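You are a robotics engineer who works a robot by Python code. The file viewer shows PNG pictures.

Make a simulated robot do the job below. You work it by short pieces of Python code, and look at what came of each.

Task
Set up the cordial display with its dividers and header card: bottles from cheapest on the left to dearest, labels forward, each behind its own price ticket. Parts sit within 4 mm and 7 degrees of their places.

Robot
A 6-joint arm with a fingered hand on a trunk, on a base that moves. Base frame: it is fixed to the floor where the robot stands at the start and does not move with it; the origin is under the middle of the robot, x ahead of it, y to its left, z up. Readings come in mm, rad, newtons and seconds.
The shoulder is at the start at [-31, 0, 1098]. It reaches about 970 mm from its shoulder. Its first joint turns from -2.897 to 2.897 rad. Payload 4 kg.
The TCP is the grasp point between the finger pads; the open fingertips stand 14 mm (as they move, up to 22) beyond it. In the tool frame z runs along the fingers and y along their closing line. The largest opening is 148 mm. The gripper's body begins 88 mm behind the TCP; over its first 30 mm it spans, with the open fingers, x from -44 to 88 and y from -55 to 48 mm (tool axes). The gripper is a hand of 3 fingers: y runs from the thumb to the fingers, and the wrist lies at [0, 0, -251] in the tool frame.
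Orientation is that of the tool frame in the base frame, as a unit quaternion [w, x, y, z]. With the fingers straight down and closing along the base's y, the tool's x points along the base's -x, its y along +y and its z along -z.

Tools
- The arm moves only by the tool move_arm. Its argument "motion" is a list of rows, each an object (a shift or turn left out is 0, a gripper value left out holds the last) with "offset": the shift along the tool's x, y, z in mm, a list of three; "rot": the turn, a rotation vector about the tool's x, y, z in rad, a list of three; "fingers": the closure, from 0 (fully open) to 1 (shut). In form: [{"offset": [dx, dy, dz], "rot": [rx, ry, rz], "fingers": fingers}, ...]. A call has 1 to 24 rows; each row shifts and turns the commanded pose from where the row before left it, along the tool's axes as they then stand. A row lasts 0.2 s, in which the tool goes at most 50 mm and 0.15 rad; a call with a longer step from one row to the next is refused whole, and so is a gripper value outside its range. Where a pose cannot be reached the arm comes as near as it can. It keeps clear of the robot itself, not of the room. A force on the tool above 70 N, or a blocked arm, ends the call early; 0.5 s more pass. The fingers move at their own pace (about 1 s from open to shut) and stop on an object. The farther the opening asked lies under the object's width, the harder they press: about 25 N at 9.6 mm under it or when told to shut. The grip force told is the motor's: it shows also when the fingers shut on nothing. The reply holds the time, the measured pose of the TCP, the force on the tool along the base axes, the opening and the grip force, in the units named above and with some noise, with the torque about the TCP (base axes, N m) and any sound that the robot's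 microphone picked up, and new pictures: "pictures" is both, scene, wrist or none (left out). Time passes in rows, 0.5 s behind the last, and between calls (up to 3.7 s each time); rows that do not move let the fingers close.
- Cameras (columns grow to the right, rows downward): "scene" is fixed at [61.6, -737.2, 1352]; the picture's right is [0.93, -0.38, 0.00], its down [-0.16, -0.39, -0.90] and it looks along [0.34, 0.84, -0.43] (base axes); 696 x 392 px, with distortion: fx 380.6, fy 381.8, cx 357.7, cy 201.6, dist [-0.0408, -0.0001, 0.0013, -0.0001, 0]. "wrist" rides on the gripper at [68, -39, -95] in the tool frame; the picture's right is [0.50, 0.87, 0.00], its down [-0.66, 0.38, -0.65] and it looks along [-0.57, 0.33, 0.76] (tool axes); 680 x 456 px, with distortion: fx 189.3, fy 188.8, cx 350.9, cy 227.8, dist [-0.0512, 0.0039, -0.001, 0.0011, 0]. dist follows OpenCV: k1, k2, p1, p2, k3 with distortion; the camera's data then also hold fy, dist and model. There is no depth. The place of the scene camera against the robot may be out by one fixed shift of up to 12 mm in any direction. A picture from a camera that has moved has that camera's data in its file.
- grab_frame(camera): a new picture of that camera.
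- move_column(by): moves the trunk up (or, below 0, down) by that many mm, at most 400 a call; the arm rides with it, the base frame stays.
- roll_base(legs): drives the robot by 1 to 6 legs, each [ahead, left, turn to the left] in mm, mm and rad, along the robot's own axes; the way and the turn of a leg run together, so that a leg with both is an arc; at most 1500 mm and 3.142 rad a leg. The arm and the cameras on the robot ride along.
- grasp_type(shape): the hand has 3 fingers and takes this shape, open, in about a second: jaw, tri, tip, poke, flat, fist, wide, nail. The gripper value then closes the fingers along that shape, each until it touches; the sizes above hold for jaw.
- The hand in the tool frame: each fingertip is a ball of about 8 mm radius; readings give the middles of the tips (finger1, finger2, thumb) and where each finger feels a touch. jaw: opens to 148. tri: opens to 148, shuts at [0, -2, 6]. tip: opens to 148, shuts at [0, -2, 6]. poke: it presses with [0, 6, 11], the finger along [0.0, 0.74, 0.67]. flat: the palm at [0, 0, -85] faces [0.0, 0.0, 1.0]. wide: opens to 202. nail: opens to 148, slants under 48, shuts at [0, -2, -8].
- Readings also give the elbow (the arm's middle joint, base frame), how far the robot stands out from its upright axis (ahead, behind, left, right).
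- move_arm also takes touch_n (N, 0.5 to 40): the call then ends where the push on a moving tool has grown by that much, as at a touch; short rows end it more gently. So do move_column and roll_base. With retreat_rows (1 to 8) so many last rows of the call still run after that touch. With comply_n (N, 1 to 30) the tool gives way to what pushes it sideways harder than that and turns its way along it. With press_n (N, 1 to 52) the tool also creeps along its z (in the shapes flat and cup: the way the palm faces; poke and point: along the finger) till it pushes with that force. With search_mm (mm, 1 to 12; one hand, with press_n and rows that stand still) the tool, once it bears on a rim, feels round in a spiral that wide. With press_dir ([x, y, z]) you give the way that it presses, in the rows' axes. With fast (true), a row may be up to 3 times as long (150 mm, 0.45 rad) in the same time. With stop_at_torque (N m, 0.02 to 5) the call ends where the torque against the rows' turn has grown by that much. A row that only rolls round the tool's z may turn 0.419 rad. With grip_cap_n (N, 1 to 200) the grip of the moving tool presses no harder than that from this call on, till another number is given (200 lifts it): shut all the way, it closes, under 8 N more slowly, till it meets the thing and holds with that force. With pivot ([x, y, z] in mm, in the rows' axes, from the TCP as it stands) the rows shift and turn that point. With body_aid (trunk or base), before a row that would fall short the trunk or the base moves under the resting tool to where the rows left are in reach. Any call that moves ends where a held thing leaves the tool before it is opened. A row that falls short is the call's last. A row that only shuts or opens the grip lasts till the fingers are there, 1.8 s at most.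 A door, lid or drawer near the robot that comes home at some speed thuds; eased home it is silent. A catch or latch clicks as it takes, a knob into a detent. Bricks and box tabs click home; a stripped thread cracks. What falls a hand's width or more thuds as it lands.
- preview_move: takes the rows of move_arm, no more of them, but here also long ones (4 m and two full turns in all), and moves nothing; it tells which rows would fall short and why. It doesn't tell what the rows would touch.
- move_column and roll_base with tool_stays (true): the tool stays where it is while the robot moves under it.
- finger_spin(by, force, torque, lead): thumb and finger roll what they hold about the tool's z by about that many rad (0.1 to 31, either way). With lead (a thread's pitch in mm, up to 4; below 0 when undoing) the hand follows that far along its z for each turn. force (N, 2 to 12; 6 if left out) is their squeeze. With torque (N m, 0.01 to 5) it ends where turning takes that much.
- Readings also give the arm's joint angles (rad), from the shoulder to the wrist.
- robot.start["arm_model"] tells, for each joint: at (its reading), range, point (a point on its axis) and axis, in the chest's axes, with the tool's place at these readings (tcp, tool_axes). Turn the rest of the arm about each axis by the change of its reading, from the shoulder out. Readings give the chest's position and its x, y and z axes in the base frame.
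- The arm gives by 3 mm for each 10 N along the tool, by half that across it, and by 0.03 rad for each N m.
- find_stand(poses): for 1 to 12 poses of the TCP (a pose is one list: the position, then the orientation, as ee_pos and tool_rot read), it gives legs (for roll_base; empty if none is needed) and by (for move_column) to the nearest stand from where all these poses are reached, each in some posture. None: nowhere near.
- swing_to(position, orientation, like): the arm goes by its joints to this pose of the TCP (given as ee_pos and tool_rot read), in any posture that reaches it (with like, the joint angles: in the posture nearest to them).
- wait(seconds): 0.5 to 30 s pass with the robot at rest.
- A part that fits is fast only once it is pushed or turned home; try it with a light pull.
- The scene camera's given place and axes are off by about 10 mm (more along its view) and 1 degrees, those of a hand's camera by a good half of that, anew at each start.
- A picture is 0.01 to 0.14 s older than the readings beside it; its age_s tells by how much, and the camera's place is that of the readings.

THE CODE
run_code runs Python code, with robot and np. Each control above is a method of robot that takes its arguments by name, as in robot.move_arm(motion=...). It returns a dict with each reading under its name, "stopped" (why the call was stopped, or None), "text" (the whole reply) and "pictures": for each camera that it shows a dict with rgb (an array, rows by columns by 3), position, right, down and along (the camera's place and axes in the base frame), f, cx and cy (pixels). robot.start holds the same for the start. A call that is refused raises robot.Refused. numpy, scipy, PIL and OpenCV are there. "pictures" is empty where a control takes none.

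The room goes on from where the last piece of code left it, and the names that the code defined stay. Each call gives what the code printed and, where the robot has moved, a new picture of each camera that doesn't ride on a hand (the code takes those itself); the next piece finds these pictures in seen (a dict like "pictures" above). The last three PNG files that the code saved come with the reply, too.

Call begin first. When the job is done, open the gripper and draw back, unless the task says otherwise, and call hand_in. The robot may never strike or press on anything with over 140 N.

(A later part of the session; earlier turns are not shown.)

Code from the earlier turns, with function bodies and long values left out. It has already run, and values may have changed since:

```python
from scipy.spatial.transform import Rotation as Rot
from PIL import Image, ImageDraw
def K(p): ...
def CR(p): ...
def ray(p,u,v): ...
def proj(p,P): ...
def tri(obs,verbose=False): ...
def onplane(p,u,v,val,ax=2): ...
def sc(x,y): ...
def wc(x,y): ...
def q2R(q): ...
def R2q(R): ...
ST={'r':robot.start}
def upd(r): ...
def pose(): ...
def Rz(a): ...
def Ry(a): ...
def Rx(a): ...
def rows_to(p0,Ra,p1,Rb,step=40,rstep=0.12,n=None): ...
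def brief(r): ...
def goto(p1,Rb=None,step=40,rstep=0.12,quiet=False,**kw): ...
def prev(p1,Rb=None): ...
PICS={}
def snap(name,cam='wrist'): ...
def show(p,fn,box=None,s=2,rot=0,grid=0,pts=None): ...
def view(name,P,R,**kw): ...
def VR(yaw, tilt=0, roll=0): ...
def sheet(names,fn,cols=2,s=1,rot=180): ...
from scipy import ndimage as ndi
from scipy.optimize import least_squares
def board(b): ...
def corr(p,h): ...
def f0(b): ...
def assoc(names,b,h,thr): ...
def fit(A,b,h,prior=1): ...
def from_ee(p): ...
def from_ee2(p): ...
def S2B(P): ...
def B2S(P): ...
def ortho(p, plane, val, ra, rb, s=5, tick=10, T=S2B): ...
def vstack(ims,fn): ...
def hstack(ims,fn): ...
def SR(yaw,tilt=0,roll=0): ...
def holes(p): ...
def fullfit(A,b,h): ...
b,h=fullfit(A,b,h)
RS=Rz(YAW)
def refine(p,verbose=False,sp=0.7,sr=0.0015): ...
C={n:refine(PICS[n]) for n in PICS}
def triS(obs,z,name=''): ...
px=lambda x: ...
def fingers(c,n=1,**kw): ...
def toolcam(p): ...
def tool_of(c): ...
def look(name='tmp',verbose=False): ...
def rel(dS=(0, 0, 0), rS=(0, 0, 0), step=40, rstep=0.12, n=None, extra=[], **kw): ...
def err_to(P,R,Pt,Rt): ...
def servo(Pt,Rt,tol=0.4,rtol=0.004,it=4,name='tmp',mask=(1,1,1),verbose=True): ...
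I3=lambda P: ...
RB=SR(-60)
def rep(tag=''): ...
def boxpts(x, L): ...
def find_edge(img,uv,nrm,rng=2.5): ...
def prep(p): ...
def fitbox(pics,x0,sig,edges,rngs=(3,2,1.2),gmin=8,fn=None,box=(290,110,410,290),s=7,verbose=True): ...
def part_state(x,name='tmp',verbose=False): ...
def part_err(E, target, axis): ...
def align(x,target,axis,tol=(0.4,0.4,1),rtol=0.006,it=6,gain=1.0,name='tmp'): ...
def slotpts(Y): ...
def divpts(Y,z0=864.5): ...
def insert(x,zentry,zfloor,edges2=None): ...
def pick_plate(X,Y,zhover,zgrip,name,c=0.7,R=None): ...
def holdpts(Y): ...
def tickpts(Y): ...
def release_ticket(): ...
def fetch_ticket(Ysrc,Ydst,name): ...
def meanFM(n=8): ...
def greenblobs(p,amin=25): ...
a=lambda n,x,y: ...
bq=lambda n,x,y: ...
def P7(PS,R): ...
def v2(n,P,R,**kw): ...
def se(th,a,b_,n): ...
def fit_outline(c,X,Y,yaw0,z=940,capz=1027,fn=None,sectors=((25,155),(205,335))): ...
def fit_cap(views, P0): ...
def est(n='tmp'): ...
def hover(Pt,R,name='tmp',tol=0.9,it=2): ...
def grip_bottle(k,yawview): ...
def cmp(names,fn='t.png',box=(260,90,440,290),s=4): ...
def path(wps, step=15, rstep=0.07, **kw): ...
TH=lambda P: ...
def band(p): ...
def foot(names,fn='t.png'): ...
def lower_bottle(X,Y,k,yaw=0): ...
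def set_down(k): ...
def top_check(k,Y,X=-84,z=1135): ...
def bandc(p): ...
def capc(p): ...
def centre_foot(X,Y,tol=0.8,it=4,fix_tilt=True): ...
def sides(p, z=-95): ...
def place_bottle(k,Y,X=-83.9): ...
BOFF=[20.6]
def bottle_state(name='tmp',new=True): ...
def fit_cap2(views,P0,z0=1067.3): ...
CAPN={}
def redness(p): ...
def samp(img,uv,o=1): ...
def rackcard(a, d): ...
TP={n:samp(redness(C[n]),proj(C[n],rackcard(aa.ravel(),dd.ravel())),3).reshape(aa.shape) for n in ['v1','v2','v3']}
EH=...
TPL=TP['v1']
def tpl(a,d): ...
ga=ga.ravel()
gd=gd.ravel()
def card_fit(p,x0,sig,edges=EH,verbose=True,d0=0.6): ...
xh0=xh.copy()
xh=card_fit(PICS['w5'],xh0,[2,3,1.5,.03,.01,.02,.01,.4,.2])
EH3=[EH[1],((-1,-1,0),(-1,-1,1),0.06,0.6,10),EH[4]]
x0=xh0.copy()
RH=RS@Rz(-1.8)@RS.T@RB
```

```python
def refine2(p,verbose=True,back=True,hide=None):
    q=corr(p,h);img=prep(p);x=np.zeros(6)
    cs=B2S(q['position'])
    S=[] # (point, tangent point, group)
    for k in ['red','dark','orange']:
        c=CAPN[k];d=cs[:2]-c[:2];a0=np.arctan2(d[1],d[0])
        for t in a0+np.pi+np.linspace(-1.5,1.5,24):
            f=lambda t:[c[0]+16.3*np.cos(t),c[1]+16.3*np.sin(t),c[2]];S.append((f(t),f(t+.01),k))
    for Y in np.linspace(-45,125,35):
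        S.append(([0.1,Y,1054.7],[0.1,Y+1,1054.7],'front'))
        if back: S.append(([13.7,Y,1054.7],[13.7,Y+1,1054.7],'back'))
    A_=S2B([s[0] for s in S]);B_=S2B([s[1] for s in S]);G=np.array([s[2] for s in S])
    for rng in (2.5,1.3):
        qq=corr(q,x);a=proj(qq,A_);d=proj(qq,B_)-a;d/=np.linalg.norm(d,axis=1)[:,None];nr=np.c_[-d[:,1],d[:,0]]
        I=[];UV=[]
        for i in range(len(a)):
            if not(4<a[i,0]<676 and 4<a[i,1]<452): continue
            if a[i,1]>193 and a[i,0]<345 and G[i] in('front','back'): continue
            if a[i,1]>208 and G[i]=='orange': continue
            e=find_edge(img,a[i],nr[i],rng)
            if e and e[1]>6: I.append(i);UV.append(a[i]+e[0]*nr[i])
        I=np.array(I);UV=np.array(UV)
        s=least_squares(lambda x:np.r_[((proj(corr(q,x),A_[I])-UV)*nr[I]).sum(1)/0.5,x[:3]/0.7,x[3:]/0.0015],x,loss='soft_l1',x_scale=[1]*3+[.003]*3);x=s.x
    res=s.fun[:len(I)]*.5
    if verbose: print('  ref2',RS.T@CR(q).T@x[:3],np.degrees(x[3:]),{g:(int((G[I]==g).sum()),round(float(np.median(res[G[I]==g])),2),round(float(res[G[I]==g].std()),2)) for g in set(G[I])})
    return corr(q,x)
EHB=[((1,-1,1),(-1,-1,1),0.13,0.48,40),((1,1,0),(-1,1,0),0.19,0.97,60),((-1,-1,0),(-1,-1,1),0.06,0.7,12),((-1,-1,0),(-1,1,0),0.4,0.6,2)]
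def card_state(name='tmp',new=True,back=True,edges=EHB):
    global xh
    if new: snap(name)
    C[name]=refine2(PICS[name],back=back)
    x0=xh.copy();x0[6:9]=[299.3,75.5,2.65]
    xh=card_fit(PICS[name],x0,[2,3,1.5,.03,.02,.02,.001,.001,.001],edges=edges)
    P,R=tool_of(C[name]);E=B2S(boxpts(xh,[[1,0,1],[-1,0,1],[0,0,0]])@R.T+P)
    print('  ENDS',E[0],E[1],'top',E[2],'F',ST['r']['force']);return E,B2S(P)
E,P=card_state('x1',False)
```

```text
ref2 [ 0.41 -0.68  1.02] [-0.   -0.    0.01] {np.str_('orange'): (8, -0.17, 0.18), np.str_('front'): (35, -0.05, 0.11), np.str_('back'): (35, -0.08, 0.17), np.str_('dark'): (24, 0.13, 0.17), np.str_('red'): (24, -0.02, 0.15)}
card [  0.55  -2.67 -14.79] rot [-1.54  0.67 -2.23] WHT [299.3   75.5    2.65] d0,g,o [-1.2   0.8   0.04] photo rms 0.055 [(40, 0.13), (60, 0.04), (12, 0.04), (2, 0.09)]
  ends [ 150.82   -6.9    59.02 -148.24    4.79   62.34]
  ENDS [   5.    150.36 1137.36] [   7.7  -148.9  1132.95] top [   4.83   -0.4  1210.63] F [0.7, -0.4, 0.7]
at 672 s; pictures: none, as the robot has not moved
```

```python
def card_align(target,it=5,tolX=0.45,tolY=0.5,level=0.0,gain=0.6):
    for i in range(it+1):
        E,P=card_state(back=False if target[2]<1110 and i>0 else True)
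        e,er,c=part_err(E,target,[0,np.cos(np.radians(level)),np.sin(np.radians(level))]) if level==0 else part_err2(E,target,level)
        dX=E[:2,0]-target[0]
        print(' al',i,'err',e,np.degrees(er),'dX ends',dX)
        if (np.abs(dX).max()<tolX and abs(e[1])<tolY and abs(e[2])<1.5 and abs(er[0])<0.006 and abs(er[1])<0.012) or i==it: return E
        big=np.abs(e).max()>3
        er=np.array([er[0] if abs(er[0])>0.004 else 0,er[1] if abs(er[1])>0.008 else 0,er[2]*(1 if big else 0.7) if abs(er[2])>0.0012 else 0])
        d=e*(1 if big else gain)-np.cross(er,c-P)
        rel(d,er,step=6,rstep=0.01,extra=[{},{}])
E=card_align([6.95,0.3,1096.5],it=6)
show(C['tmp'],'t.png',box=(220,0,500,320),s=4,rot=180,pts=S2B([[X,Y,1090.5] for X in (0.2,4.7,9.2,13.6) for Y in(-142,-161.5)]))
```

```text
ref2 [ 0.42 -0.68  1.03] [0.   0.01 0.  ] {np.str_('orange'): (8, -0.13, 0.25), np.str_('front'): (35, -0.05, 0.11), np.str_('back'): (35, -0.09, 0.17), np.str_('dark'): (24, 0.13, 0.17), np.str_('red'): (24, -0.02, 0.16)}
card [  0.55  -2.67 -14.79] rot [-1.54  0.66 -2.23] WHT [299.3   75.5    2.65] d0,g,o [-1.18  0.8   0.04] photo rms 0.055 [(40, 0.13), (60, 0.04), (12, 0.04), (2, 0.1)]
  ends [ 150.81   -6.9    59.04 -148.24    4.8    62.33]
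  ENDS [   5.01  150.35 1137.34] [   7.68 -148.91 1132.98] top [   4.82   -0.4  1210.63] F [0.7, -0.4, 0.7]
 al 0 err [  0.6   -0.42 -38.66] [-0.84  1.16 -0.5 ] dX ends [-1.94  0.73]
  ref2 [0.01 0.86 0.81] [-0.01 -0.04  0.07] {np.str_('front'): (35, -0.05, 0.17), np.str_('dark'): (24, -0.02, 0.27), np.str_('red'): (24, -0.01, 0.15)}
card [  0.59  -2.65 -14.53] rot [-1.49  0.53 -2.3 ] WHT [299.3   75.5    2.65] d0,g,o [-0.85  0.81  0.04] photo rms 0.055 [(40, 0.09), (60, 0.02), (12, 0.1), (2, 0.15)]
  ends [ 150.71   -7.1    59.63 -148.34    4.95   62.25]
  ENDS [   6.72  149.36 1096.42] [   8.21 -149.93 1097.46] top [   6.98   -0.03 1172.44] F [0.2, 0.2, -1.3]
 al 1 err [-0.51  0.59 -0.44] [ 0.2   0.36 -0.29] dX ends [-0.23  1.26]
  ref2 [-0.27  0.54  0.32] [-0.02 -0.01  0.04] {np.str_('front'): (35, -0.08, 0.14), np.str_('dark'): (24, 0.01, 0.24), np.str_('red'): (24, -0.02, 0.1)}
card [  0.6   -2.64 -14.45] rot [-1.41  0.51 -2.31] WHT [299.3   75.5    2.65] d0,g,o [-0.72  0.82  0.03] photo rms 0.055 [(40, 0.06), (60, 0.01), (12, 0.13), (2, 0.1)]
  ends [ 150.7    -7.21   59.76 -148.35    4.91   62.29]
  ENDS [   8.15  150.42 1095.99] [   7.2  -148.87 1097.43] top [   7.38    1.14 1172.21] F [0.2, 0.2, 0.0]
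 al 2 err [-0.72 -0.48 -0.21] [0.28 0.22 0.18] dX ends [1.2  0.25]
  ref2 [-0.03  1.5  -0.47] [-0.04 -0.03  0.02] {np.str_('front'): (35, -0.06, 0.08), np.str_('dark'): (24, -0.02, 0.22), np.str_('red'): (24, -0.04, 0.16)}
card [  0.6   -2.65 -14.51] rot [-1.46  0.52 -2.31] WHT [299.3   75.5    2.65] d0,g,o [-0.79  0.81  0.04] photo rms 0.055 [(40, 0.07), (60, 0.02), (12, 0.12), (2, 0.15)]
  ends [ 150.7    -7.16   59.69 -148.34    4.94   62.25]
  ENDS [   7.95  149.34 1096.24] [   6.88 -149.96 1097.09] top [   7.01   -0.09 1172.16] F [0.3, -0.6, -1.0]
 al 3 err [-0.47  0.61 -0.17] [0.16 0.31 0.21] dX ends [ 1.   -0.07]
  ref2 [0.53 0.33 0.17] [ 0.02 -0.04  0.06] {np.str_('front'): (35, -0.05, 0.09), np.str_('dark'): (24, 0.04, 0.21), np.str_('red'): (24, -0.05, 0.12)}
card [  0.59  -2.65 -14.53] rot [-1.49  0.54 -2.32] WHT [299.3   75.5    2.65] d0,g,o [-0.84  0.81  0.04] photo rms 0.056 [(40, 0.08), (60, 0.02), (12, 0.1), (2, 0.16)]
  ends [ 150.71   -7.15   59.62 -148.33    4.99   62.26]
  ENDS [   7.4   150.53 1096.25] [   6.27 -148.77 1096.86] top [   6.48    1.04 1172.05] F [-0.1, 0.1, -1.1]
 al 4 err [ 0.11 -0.58 -0.05] [0.12 0.27 0.22] dX ends [ 0.45 -0.68]
  ref2 [-0.28  1.28  0.41] [-0.04 -0.01  0.01] {np.str_('front'): (35, -0.06, 0.11), np.str_('dark'): (24, 0.01, 0.25), np.str_('red'): (24, -0.02, 0.16)}
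card [  0.58  -2.65 -14.56] rot [-1.48  0.56 -2.32] WHT [299.3   75.5    2.65] d0,g,o [-0.9   0.82  0.04] photo rms 0.056 [(40, 0.07), (60, 0.03), (12, 0.08), (2, 0.1)]
  ends [ 150.73   -7.15   59.53 -148.31    4.97   62.31]
  ENDS [   5.89  149.57 1096.  ] [   7.38 -149.73 1096.7 ] top [   6.35    0.1  1171.85] F [0.0, 0.6, -0.7]
 al 5 err [0.31 0.38 0.15] [ 0.13  0.22 -0.29] dX ends [-1.06  0.43]
  ref2 [-0.29  1.29  0.45] [-0.03 -0.01  0.02] {np.str_('front'): (35, -0.09, 0.18), np.str_('dark'): (24, 0.02, 0.22), np.str_('red'): (24, -0.02, 0.16)}
card [  0.59  -2.65 -14.53] rot [-1.49  0.53 -2.31] WHT [299.3   75.5    2.65] d0,g,o [-0.85  0.81  0.04] photo rms 0.055 [(40, 0.08), (60, 0.02), (12, 0.09), (2, 0.13)]
  ends [ 150.71   -7.14   59.63 -148.33    4.98   62.26]
  ENDS [   5.88  149.55 1095.93] [   7.45 -149.74 1096.8 ] top [   6.36    0.12 1171.87] F [-0.4, 0.2, -0.3]
 al 6 err [0.29 0.39 0.13] [ 0.16  0.23 -0.3 ] dX ends [-1.07  0.5 ]
at 678 s; pictures: scene, t.png
```

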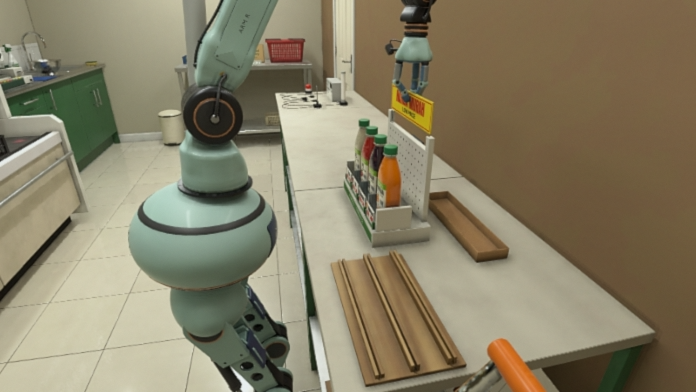

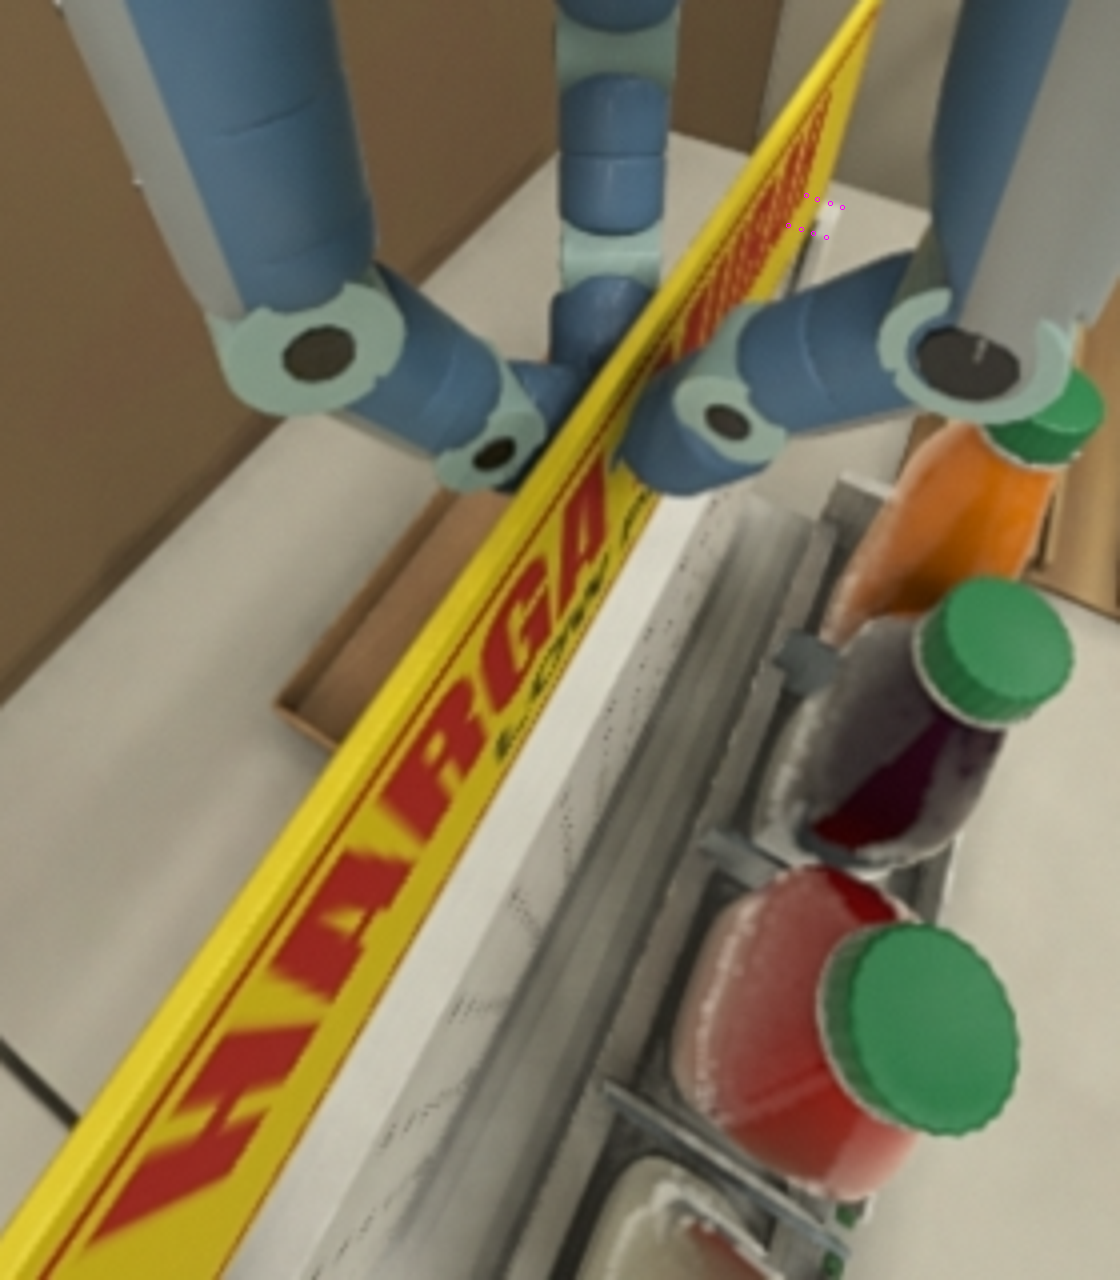

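```python
import io,contextlib
def cs_(name='tmp'):
    with contextlib.redirect_stdout(io.StringIO()):
        E,P=card_state(name,back=False)
    print('  near',E[0],'far',E[1],'top',E[2],'inhand',xh[:3],np.degrees(xh[3:6]),'F',ST['r']['force'],ST['r']['moment']);return E,P
def corner_align(i,X,Y,tolX=0.35,tolY=0.7,it=6):
    for k in range(it+1):
        E,P=cs_();e=np.array([X-E[i,0],Y-E[i,1],0])
        if (abs(e[0])<tolX and abs(e[1])<tolY) or k==it: return E
        rel(e*np.array([0.6 if abs(e[0])>=tolX else 0,0.6 if abs(e[1])>=tolY else 0,0]),extra=[{},{}])
rel((0,0.5,2),(np.radians(1.55),0,np.radians(-0.1)),rstep=0.007,extra=[{},{}])
E=corner_align(1,6.95,-147.5)
```

```text
near [   7.14  151.74 1102.97] far [   7.43 -147.46 1095.34] top [   7.02    0.21 1174.63] inhand [  0.6   -2.63 -14.43] [-1.37  0.5  -2.34] F [0.0, 0.1, -1.2] [-0.04, -0.02, 0.02]
  near [   7.18  151.73 1103.01] far [   7.42 -147.48 1095.43] top [   7.05    0.21 1174.7 ] inhand [  0.6   -2.64 -14.42] [-1.37  0.5  -2.34] F [0.2, -0.2, -0.2] [0.04, 0.0, 0.01]
  near [   6.37  152.07 1102.62] far [   6.54 -147.15 1095.59] top [   6.11    0.68 1174.58] inhand [  0.59  -2.65 -14.53] [-1.47  0.52 -2.34] F [0.4, -0.1, -0.8] [0.0, 0.05, 0.01]
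  near [   6.38  152.08 1102.82] far [   6.5  -147.13 1095.58] top [   6.1     0.65 1174.68] inhand [  0.58  -2.65 -14.57] [-1.46  0.55 -2.33] F [-0.3, 0.4, -1.1] [-0.02, 0.0, 0.02]
  near [   6.38  152.06 1102.7 ] far [   6.53 -147.16 1095.65] top [   6.11    0.68 1174.65] inhand [  0.59  -2.65 -14.54] [-1.47  0.52 -2.34] F [0.4, -0.4, 0.2] [-0.01, 0.01, -0.01]
  near [   6.64  152.98 1102.97] far [   6.64 -146.23 1095.43] top [   6.26    1.47 1174.67] inhand [  0.58  -2.65 -14.57] [-1.46  0.55 -2.34] F [-0.1, -0.1, -1.6] [0.01, 0.02, -0.01]
  near [   6.43  151.97 1102.53] far [   6.49 -147.24 1095.17] top [   6.1     0.5  1174.33] inhand [  0.59  -2.64 -14.53] [-1.47  0.53 -2.34] F [0.0, -0.4, -0.4] [0.0, -0.01, 0.0]
at 683 s; pictures: scene
```

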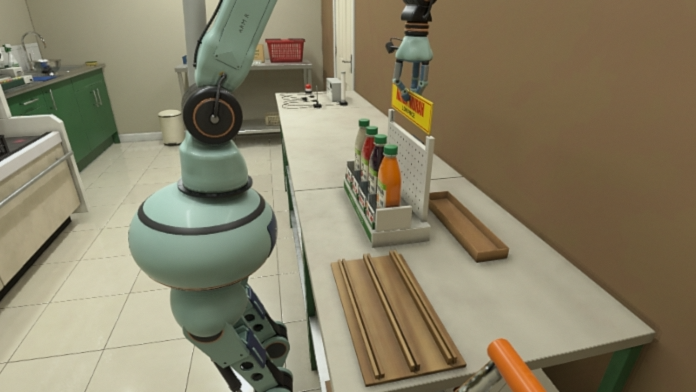

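```python
rel((0.25,0,-2.5),step=1.5,touch_n=2.5,extra=[{}]);E,P=cs_()
for k in range(4):
    if abs(E[1,0]-6.95)<0.5: break
    rel(((6.95-E[1,0])*0.5,0,0),extra=[{},{}]);E,P=cs_()
ry0=xh[4]
for k in range(3):
    r=rel((0,0,-2),step=1,touch_n=2.5,extra=[{}]);E,P=cs_()
    if r['stopped'] or abs(xh[4]-ry0)>0.005: break
show(C['tmp'],'t.png',box=(275,240,330,300),s=14,rot=180,pts=S2B([[X,Y,1090.5] for X in (0.2,4.7,9.2,13.6) for Y in(-142,-161.5)]))
```

```text
near [   7.53  151.64 1100.52] far [   7.52 -147.56 1092.77] top [   7.34    0.08 1172.12] inhand [  0.59  -2.64 -14.51] [-1.43  0.53 -2.35] F [0.2, 0.6, 0.6] [0.03, -0.03, 0.03]
  near [   7.49  151.65 1100.45] far [   7.46 -147.55 1092.77] top [   7.28    0.11 1172.09] inhand [  0.6   -2.64 -14.5 ] [-1.44  0.52 -2.35] F [0.8, 0.3, -1.2] [-0.01, -0.01, -0.03]
  near [   7.48  151.66 1100.5 ] far [   7.46 -147.54 1092.77] top [   7.27    0.11 1172.11] inhand [  0.59  -2.65 -14.52] [-1.44  0.53 -2.35] F [0.2, 0.1, -0.2] [0.0, 0.02, 0.02]
  near [   6.44  151.99 1100.33] far [   6.62 -147.22 1093.1 ] top [   6.13    0.56 1172.19] inhand [  0.59  -2.65 -14.53] [-1.47  0.52 -2.35] F [0.4, 0.3, -1.2] [0.0, 0.0, -0.01]
  near [   6.28  151.04 1098.56] far [   6.5  -148.17 1091.25] top [   6.11   -0.41 1170.38] inhand [  0.59  -2.65 -14.54] [-1.47  0.53 -2.35] F [0.6, -0.2, 0.1] [-0.01, 0.0, 0.01]
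  near [   6.49  152.11 1096.96] far [   6.74 -147.1  1089.46] top [   6.34    0.61 1168.69] inhand [  0.59  -2.65 -14.55] [-1.47  0.52 -2.35] F [0.4, 0.7, -1.5] [-0.01, 0.0, 0.03]
  near [   5.19  152.   1093.53] far [   6.9  -147.23 1087.4 ] top [   5.71    0.84 1165.95] inhand [  0.63  -2.65 -14.53] [-1.51  0.28 -2.63] F [0.1, 1.5, -0.8] [0.01, -0.01, -0.03]
at 689 s; pictures: scene, t.png
```

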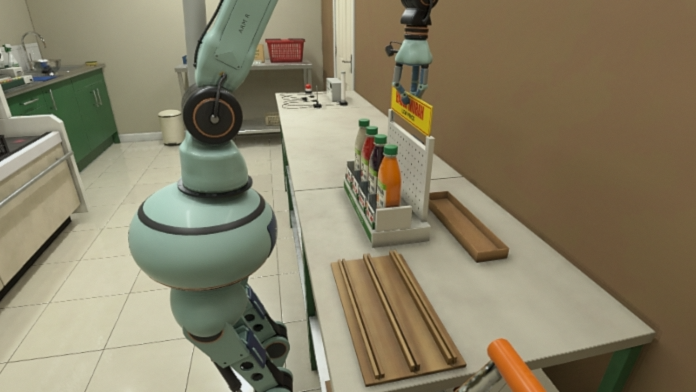

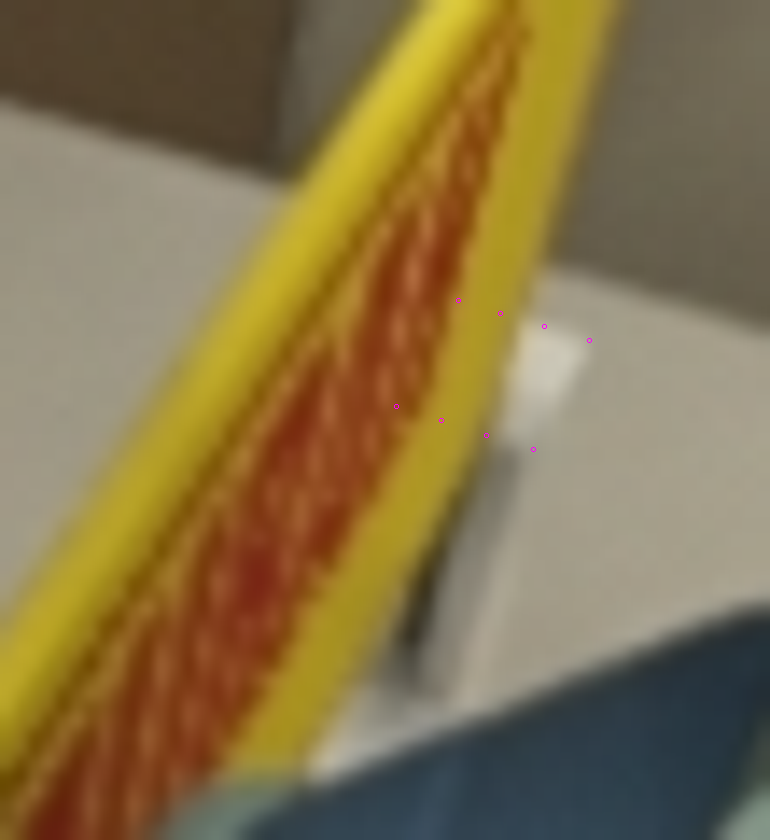

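```python
r=rel((0.4,0,-1.6),step=1,touch_n=2.5,extra=[{}]);E,P=cs_()
show(C['tmp'],'t.png',box=(275,240,330,300),s=14,rot=180,pts=S2B([[X,Y,1090.5] for X in (0.2,4.7,9.2,13.6) for Y in(-142,-161.5)]))
```

```text
near [   5.34  152.11 1092.42] far [   6.89 -147.1  1085.33] top [   5.66    0.71 1164.35] inhand [  0.61  -2.64 -14.49] [-1.47  0.43 -2.59] F [0.7, 0.0, 0.7] [-0.01, -0.05, 0.03]
at 689 s; pictures: scene, t.png
```

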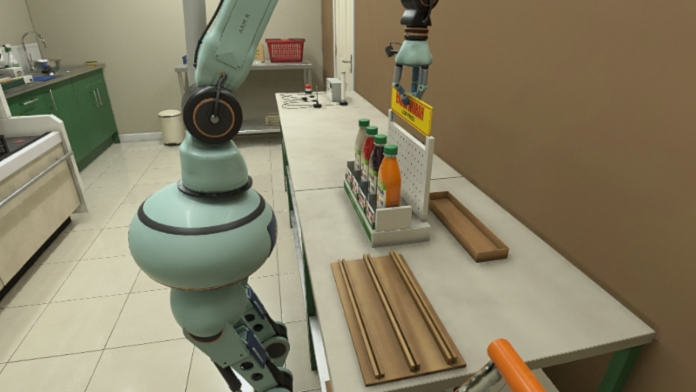

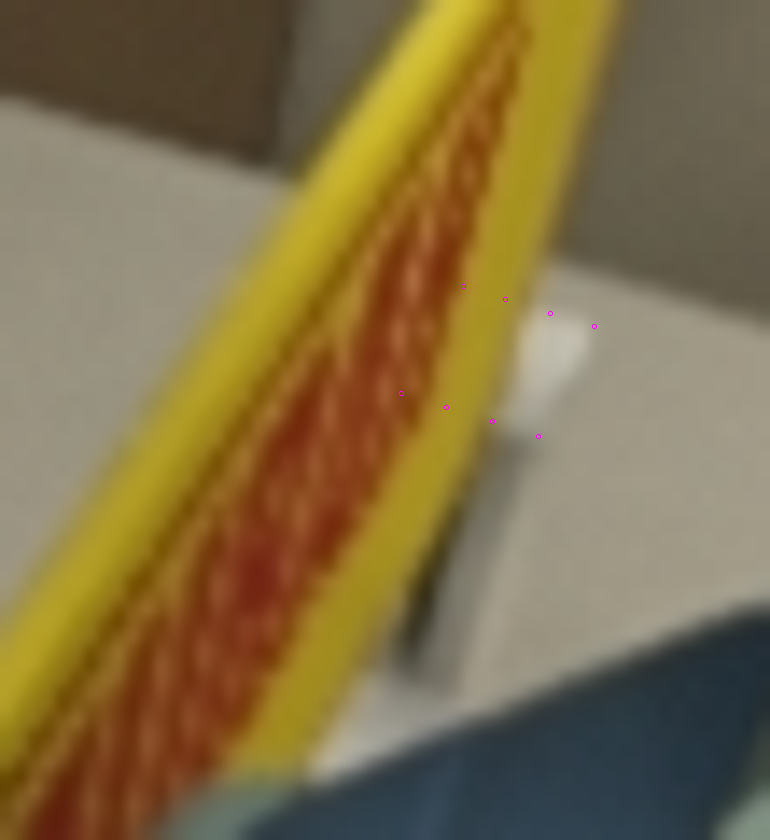

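```python
rel((0.9,-2.1,0.5),step=1,extra=[{},{}])
E=corner_align(0,7.25,149.9,tolX=0.4,tolY=0.5,it=7)
```

```text
near [   7.64  149.67 1092.29] far [   7.88 -149.54 1085.09] top [   7.47   -1.75 1164.17] inhand [  0.6   -2.64 -14.51] [-1.41  0.49 -2.37] F [0.3, 0.1, -0.5] [0.02, 0.03, -0.03]
at 690 s; pictures: scene
```

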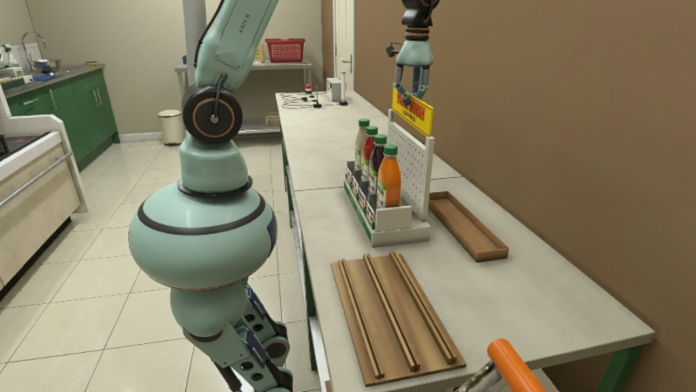

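```python
ry0=xh[4]
for k in range(4):
    r=rel((0,0,-2),step=1,touch_n=2.5,extra=[{}]);E,P=cs_()
    if r['stopped'] or abs(xh[4]-ry0)>0.007: break
```

```text
near [   7.75  149.6  1091.11] far [   7.79 -149.62 1083.85] top [   7.5    -1.84 1162.96] inhand [  0.6   -2.64 -14.5 ] [-1.4   0.48 -2.35] F [0.4, 0.4, -0.3] [0.0, -0.01, 0.02]
  near [   7.86  149.64 1089.33] far [   7.81 -149.56 1081.85] top [   7.69   -1.85 1161.07] inhand [  0.6   -2.65 -14.54] [-1.39  0.51 -2.34] F [0.2, 0.7, -0.1] [-0.01, -0.01, 0.01]
  near [   6.42  149.93 1087.11] far [   6.94 -149.27 1079.56] top [   6.53   -1.57 1158.81] inhand [  0.6   -2.65 -14.52] [-1.38  0.53 -2.43] F [0.7, -0.2, -0.7] [0.01, 0.0, -0.03]
  near [   7.21  149.77 1085.03] far [   7.88 -149.44 1077.85] top [   7.57   -1.64 1156.92] inhand [  0.6   -2.62 -14.52] [-1.18  0.53 -2.43] F [0.4, 1.1, -0.6] [0.02, 0.01, 0.03]
at 694 s; pictures: scene
```

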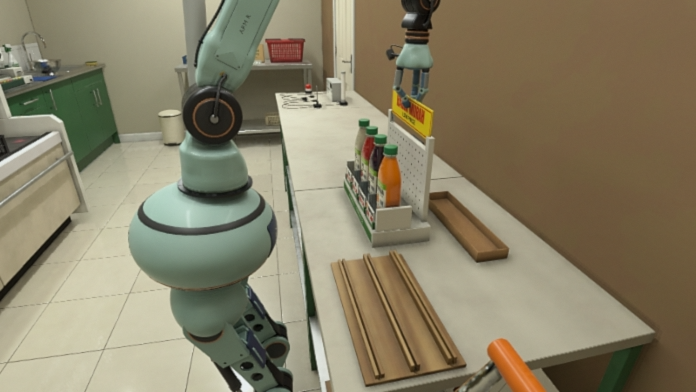

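```python
er=np.array([np.radians(-1.3),0,0]);c=(E[0]+E[1])/2
rel(np.array([0,0.1,-3])-np.cross(er,c-P),er,n=4,extra=[{}]);E,P=cs_()
for k in range(3):
    r=rel((np.clip(7.35-E[:2,0].mean(),-.4,.4),np.clip(0.25-E[:2,1].mean(),-.4,.4),-6),step=1.5,touch_n=3,extra=[{}]);E,P=cs_()
    if r['stopped'] or abs(xh[4]-ry0)>0.012: break
else:
    r=rel((0,0,-10),step=1,touch_n=3.5);E,P=cs_()
show(C['tmp'],'t.png',box=(220,0,500,320),s=3.5,rot=180)
```

```text
near [   6.65  150.72 1078.54] far [   7.03 -148.57 1077.37] top [   7.16    0.78 1153.45] inhand [  0.61  -2.63 -14.53] [-1.26  0.31 -2.45] F [-0.1, -0.3, 0.0] [0.0, 0.01, 0.01]
  near [   6.36  150.53 1073.87] far [   7.01 -148.76 1071.79] top [   6.96    0.36 1148.33] inhand [  0.6   -2.63 -14.49] [-1.3   0.48 -2.44] F [0.7, -0.1, -0.3] [0.01, 0.02, 0.01]
  near [   6.8   149.64 1067.96] far [   7.8  -149.66 1066.28] top [   7.73   -0.43 1142.62] inhand [  0.78  -2.65 -14.57] [-1.19  0.34 -2.52] F [0.0, 2.7, -0.1] [0.01, 0.04, 0.02]
  near [   6.1   149.5  1060.96] far [   7.12 -149.8  1059.8 ] top [   7.66   -0.44 1135.87] inhand [  0.65  -2.64 -14.63] [-0.79  0.38 -2.43] F [-0.7, 0.8, 0.2] [-0.01, 0.01, 0.01]
STOP stopped in row 8: the force on the tool changed by as much as was asked; the commanded pose now lies on the row's line, as far along as the tool got
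  near [   6.09  149.45 1054.99] far [   7.24 -149.85 1054.78] top [   7.28   -0.25 1130.38] inhand [  0.66  -2.64 -14.63] [-1.09  0.2  -2.45] F [-0.8, -0.1, 0.6] [0.0, -0.01, -0.01]
at 701 s; pictures: scene, t.png
```

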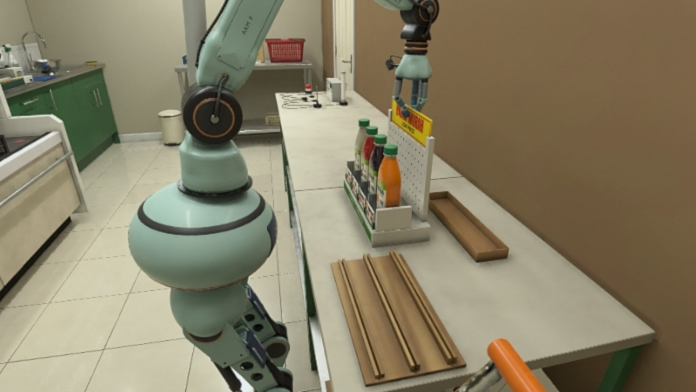

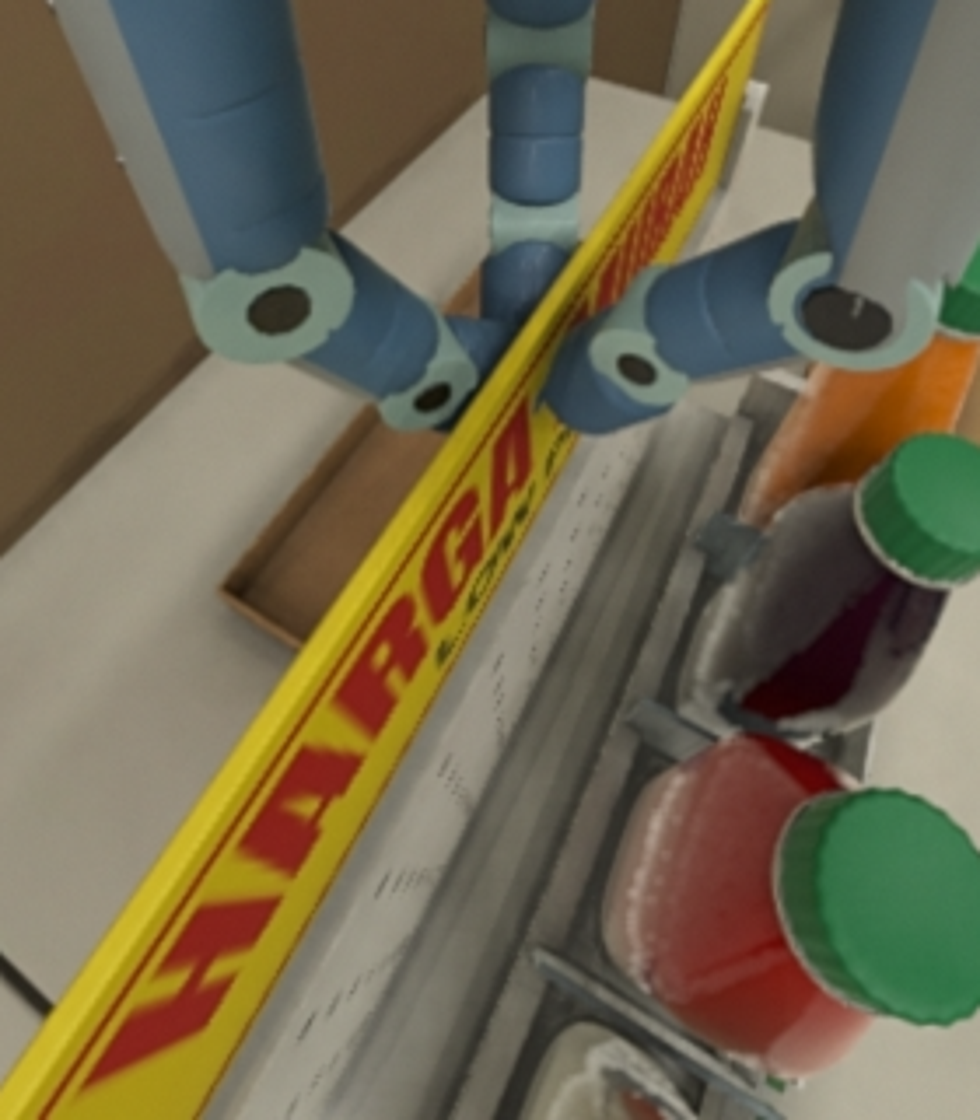

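```python
r=fingers(0.68);r=upd(robot.wait(seconds=0.8));print(r.get('touch'),r.get('mean force'))
r=rel((0,0,70),step=8,touch_n=4);print(brief(r))
goto(S2B([-10,60,1190]),RB,quiet=True)
v2('y0',[-10,65,1185],SR(-90))
v2('y1',[0,-190,1185],SR(-90))
ok=path([([-110,-60,1190],SR(-30)),([-200,0,1160],SR(0,20))],step=30,rstep=0.1)
fingers(0.0)
prev(S2B([-215,20,1090]),SR(0,30))
v2('y2',[-200,10,1130],SR(0,25))
show(C['y2'],'t.png',box=(215,60,485,300),s=5,rot=180)
hstack([ortho(C['y0'],'z',1090.5,(175,115),(-10,25),s=9,tick=5),ortho(C['y1'],'z',1090.5,(-115,-175),(-10,25),s=9,tick=5)],'t2.png')
```

```text
0.68 gap 47.5 grip 0.0 [[27.7, 15.7, 5.6], [-27.5, 16.1, 6.3], [-0.1, -31.5, 5.3]] None
None [0.51, 0.24, 0.09]
pos [587.3, 160.9, 1186.2] q [-0.009, 0.774, 0.633, -0.008] F [0.0, -0.4, 0.6] M [-0.01, 0.0, 0.01] gap 47.8 grip 0.1 stop None J [-0.206, 0.283, 0.0, 1.489, -0.012, 1.312, 0.251]
y0 pos [578.3, 230.6, 1184.0] q [-0.002, 0.903, 0.429, 0.003] F [0.8, -0.3, 0.5] M [0.04, 0.01, 0.01] gap 47.8 grip 0.0 stop None J [-0.353, 0.262, 0.0, 1.531, -0.026, 1.264, 0.888]
no board 0
y1 pos [548.0, -23.4, 1185.9] q [0.0, 0.903, 0.43, -0.001] F [0.2, -0.1, -0.8] M [0.02, -0.04, -0.02] gap 47.8 grip 0.1 stop None J [0.19, 0.236, 0.0, 1.564, 0.017, 1.262, 0.332]
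no board 0
pos [381.5, 194.8, 1161.1] q [0.172, 0.328, 0.928, 0.034] F [0.3, -0.1, -0.1] M [0.0, -0.01, -0.04] gap 47.8 grip 0.1 stop None J [-0.508, -0.442, 0.0, 2.428, -0.29, 0.789, -0.374]
0.0 gap 146.3 grip 0.0 [[70.9, 41.6, 6.7], [-71.7, 40.4, 5.9], [0.4, -81.8, 5.5]] None
would fall short: row 2 (row 2: joint 3 at its end (1 is at the shoulder); short by 36.0 mm and 0.087 rad; the last pose is in reach with the trunk moved by -50.0 mm; with body_aid the robot looks for a place from which the rows are in reach)
fingertips at the last pose, as now bent (base frame): [[347.0, 292.0, 1065.0], [441.0, 205.0, 1127.0], [324.0, 152.0, 1066.0]]
y2 pos [380.2, 204.3, 1132.2] q [0.212, 0.327, 0.92, 0.038] F [0.4, 0.2, 0.0] M [0.02, 0.0, -0.01] gap 146.4 grip 0.0 stop None J [-0.604, -0.424, 0.0, 2.532, -0.487, 0.656, -0.105]
board 28 [0.52 0.66 0.67] [ 0.02 -0.03 -0.07] rms 0.108
at 718 s; pictures: scene, t.png, t2.png
```

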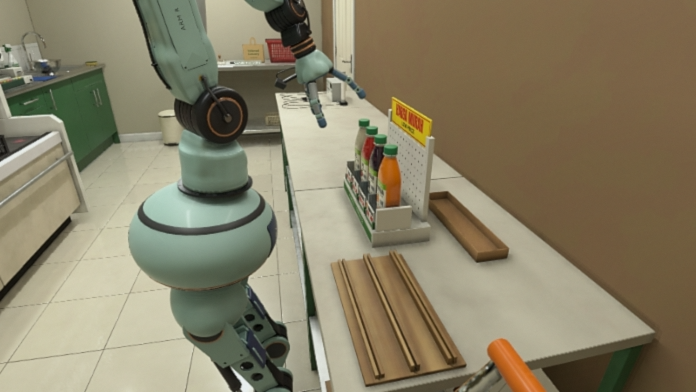

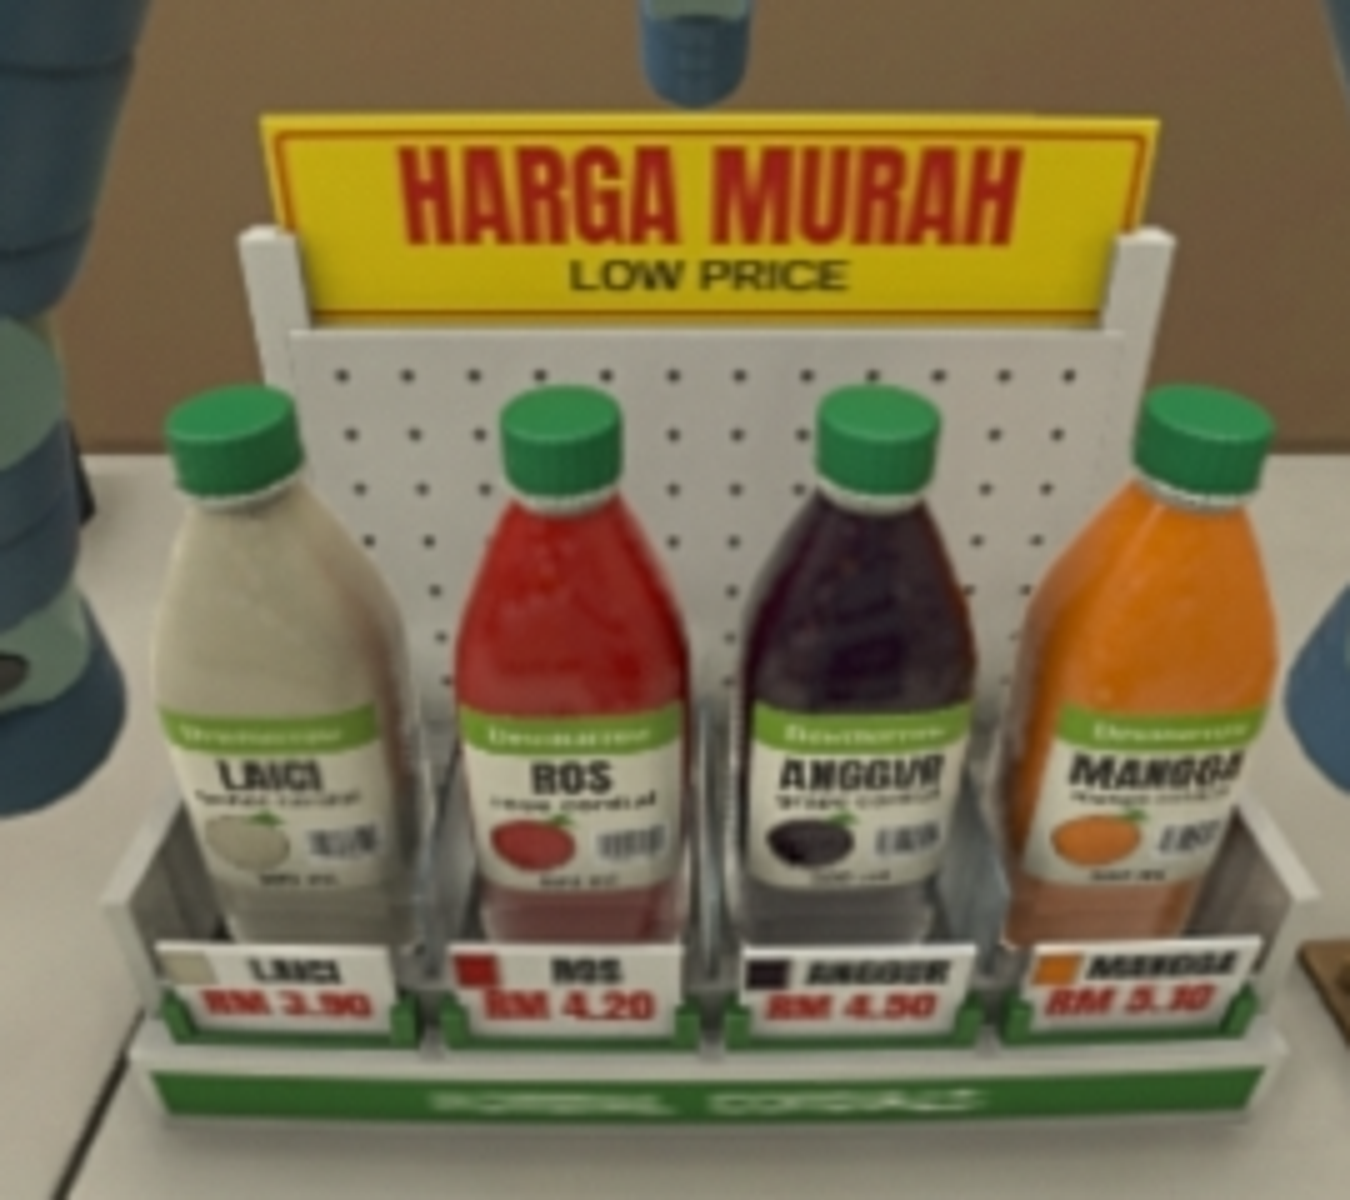

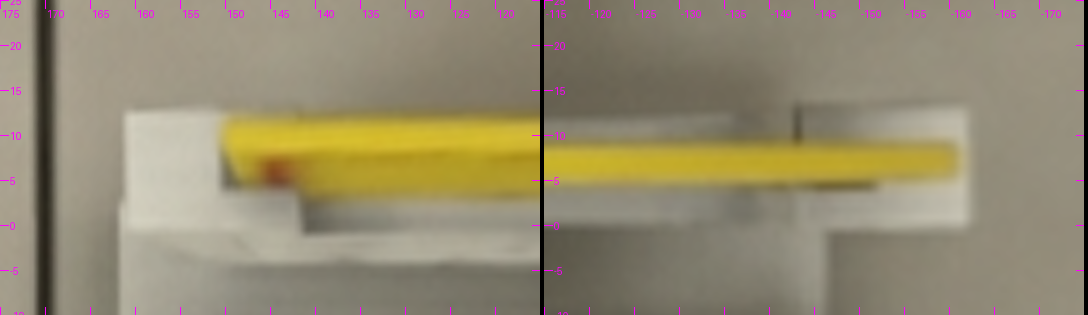

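```python
for k,n in [('cream','chk_cream'),('red','chk_red'),('dark','chk_dark'),('orange','chk_orange')]:
    print(k,'before',CAPN[k][:2],end=' now ');fit_cap2([C['y2'],C['y0'],C['y1']] if k!='cream' else [C['y2'],C['y0']],CAPN[k])
prev(S2B([-230,-260,1230]),SR(0))
ok=path([([-205,-100,1210],SR(0,10)),([-230,-260,1230],SR(0))],step=30,rstep=0.1)
r=upd(robot.wait(seconds=3));print(r['finger_gap'],r.get('touch'),r.get('mean force'))
s=snap('final','scene');Image.fromarray(s['rgb']).crop((300,70,560,392)).resize((1040,1288),Image.LANCZOS).save('t.png')
```

```text
cream before [-84.9  132.54] now cap [ -85.46  131.63 1068.56   16.05] 48 0.13
red before [-84.32  42.84] now cap [ -84.98   42.68 1067.9    16.31] 38 0.12
dark before [-83.58 -43.22] now cap [ -84.32  -43.17 1068.13   15.94] 48 0.06
orange before [ -84.42 -133.61] now cap [ -84.5  -134.81 1067.84   16.24] 72 0.19
would fall short: row 7, 8 (row 7: the arm would meet the robot's body; short by 16.0 mm and 0.017 rad; the last pose is in reach with the trunk moved by -200.0 mm; with body_aid the robot looks for a place from which the rows are in reach)
fingertips at the last pose, as now bent (base frame): [[282.0, 20.0, 1223.0], [392.0, -70.0, 1223.0], [260.0, -121.0, 1224.0]]
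clock: 720.8
ee_pos: [325.7, -15.7, 1224.1]
tool_rot: [0.027, 0.332, 0.943, 0.006]
force: [0.0, -0.1, 0.0]
moment: [-0.03, -0.03, -0.01]
finger_gap: 146.4
grasp_force: 0.2
shape: jaw
fingertips: [[70.9, 41.6, 6.7], [-71.7, 40.4, 5.9], [-0.2, -82.0, 4.6]]
joint angles: [0.476, -0.354, 0.0, 2.126, 0.066, 1.25, -1.541]
elbow: [35.9, 189.8, 1531.2]
out of reach, approached as far as the arm can: row 10 (row 10: the arm would meet the robot's body; short by 19.0 mm and 0.017 rad)
joints allow a turn about the tool's z of: [4.538, -1.396]
trunk travel left (down, up): [-309.0, 8.0]
robot x, y, heading: [92.8, 138.3, -0.151]
stands out: [345.0, 260.0, 358.0, 260.0]
chest position: [52.3, 144.1, 1164.1]
chest axes: [[0.9846, -0.1535, -0.0833], [0.1541, 0.9881, -0.0001], [0.0824, -0.0127, 0.9965]]
146.4 None [-0.06, -0.12, -0.08]
at 724 s; pictures: scene, t.png
```

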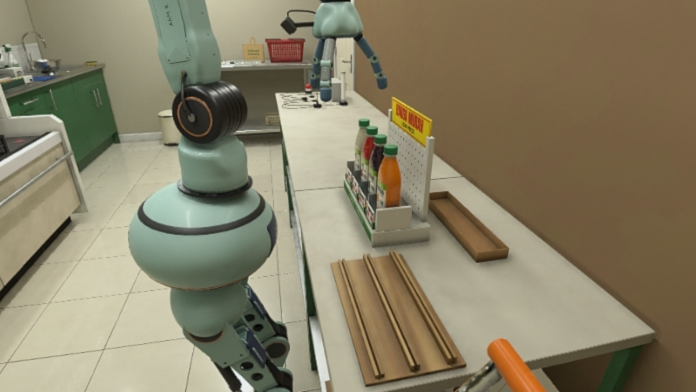

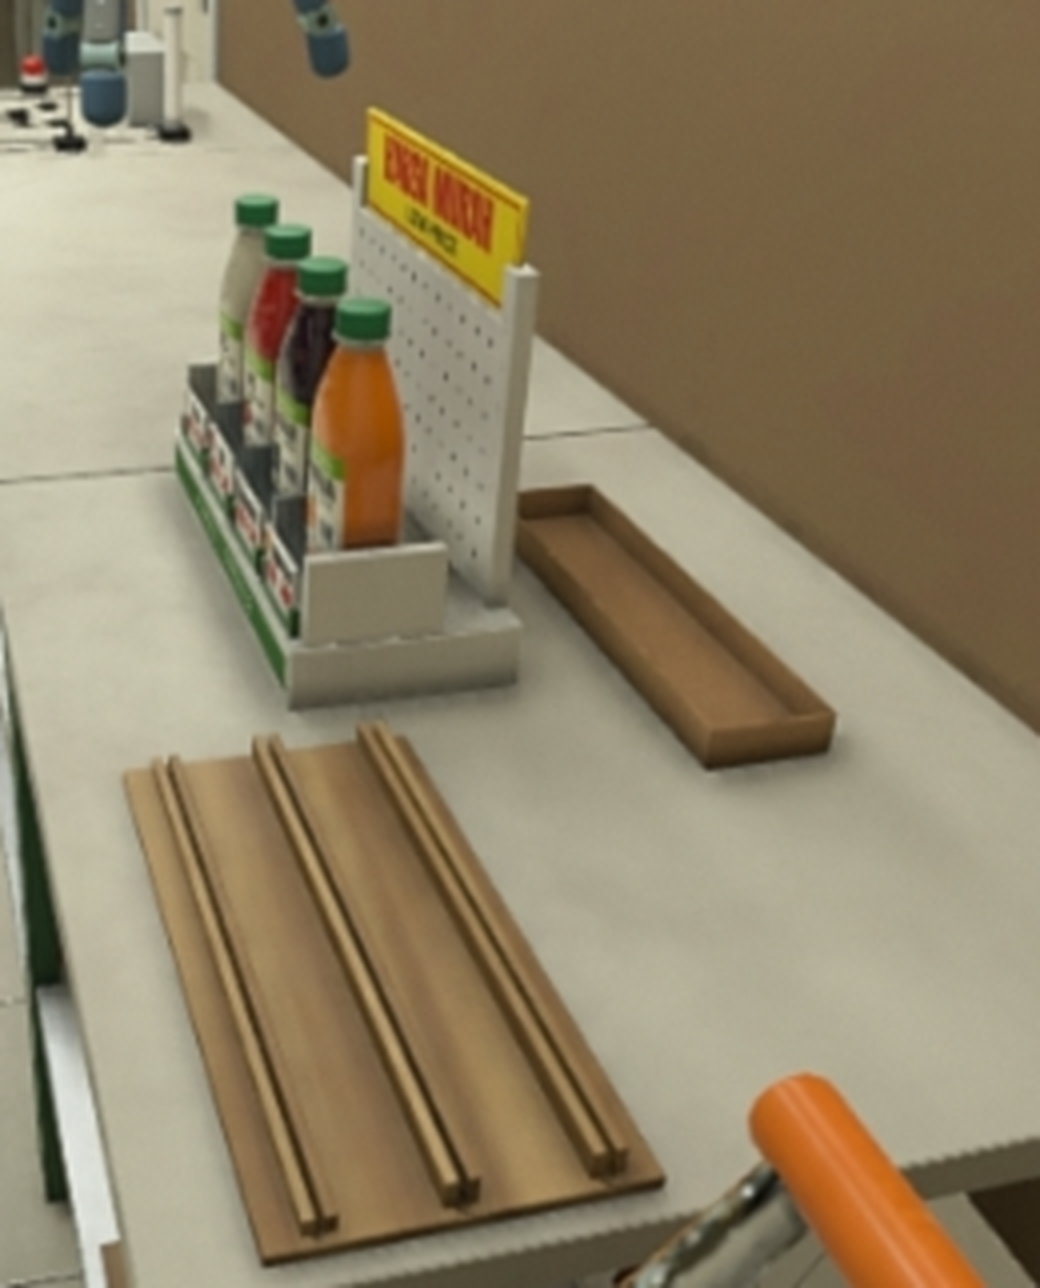

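```python
r=upd(robot.grasp_type(shape='tri'))
fingers(0.68)
ok=path([([-130,-160,1190],SR(0)),([-84.4,-133.8,1130],SR(0))],step=20)
assert ok
BOFF[0]=22.6
P=hover([-84.4,-133.8,1095],SR(0))
r=rel((0,0,1064.7-P[2]),step=6,touch_n=4)
assert not r['stopped']
cp0,ft0,_,_=bottle_state()
r=fingers(1.0);r=upd(robot.wait(seconds=0.8));print(r.get('touch'),r.get('mean force'))
cp1,ft1,_,_=bottle_state()
r=rel((0,0,6),step=2);r=upd(robot.wait(seconds=0.8));print(r.get('mean force'))
cp2,ft2,_,_=bottle_state()
```

```text
0.68 gap 46.2 grip 0.0 [[26.1, 14.8, 6.7], [-26.4, 15.4, 5.6], [0.0, -32.3, 5.9]] None
pos [473.0, 45.6, 1129.3] q [0.0, 0.335, 0.942, -0.001] F [0.0, 1.1, -0.9] M [-0.01, -0.02, -0.01] gap 46.2 grip 0.0 stop None J [0.082, 0.049, 0.0, 1.986, 0.005, 1.023, -1.126]
 hover [ -82.97 -133.37 1094.8 ] [-0.   -0.49  0.26]
 hover [ -84.37 -134.7  1095.57] [0.08 0.06 0.17]
 hover [ -84.16 -132.96 1095.22]
  cap [ -83.53 -133.63 1066.89] foot [ -82.58 -132.77  863.89] yaw -0.2 inhand [ 0.81 -0.26  2.98] [-21.39   0.5   -0.02  66.  ] [-0.83 76.59] F [-0.5, 0.0, 0.4]
1.0 gap 27.5 grip 25.1 [[16.9, 10.0, 5.1], [-17.7, 11.1, 6.0], [-0.1, -20.6, 4.7]] None
[[14.1, 7.4, 6.3], [-14.4, 7.9, 5.9], [-0.1, -15.6, 4.8]] [-0.35, -0.61, -0.06]
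  cap [ -83.84 -133.53 1067.18] foot [ -82.06 -132.43  864.18] yaw -0.4 inhand [0.49 0.03 3.84] [-21.38   0.75  -0.19  65.83] [-0.4 77.4] F [-0.8, 0.0, 0.3]
[0.21, 0.48, -6.25]
  cap [ -83.41 -132.22 1071.33] foot [ -82.5  -131.07  868.33] yaw -0.3 inhand [0.87 0.09 3.32] [-21.42   0.75  -0.17  65.83] [-0.3  77.59] F [0.4, -0.4, -6.9]
at 737 s; pictures: scene
```

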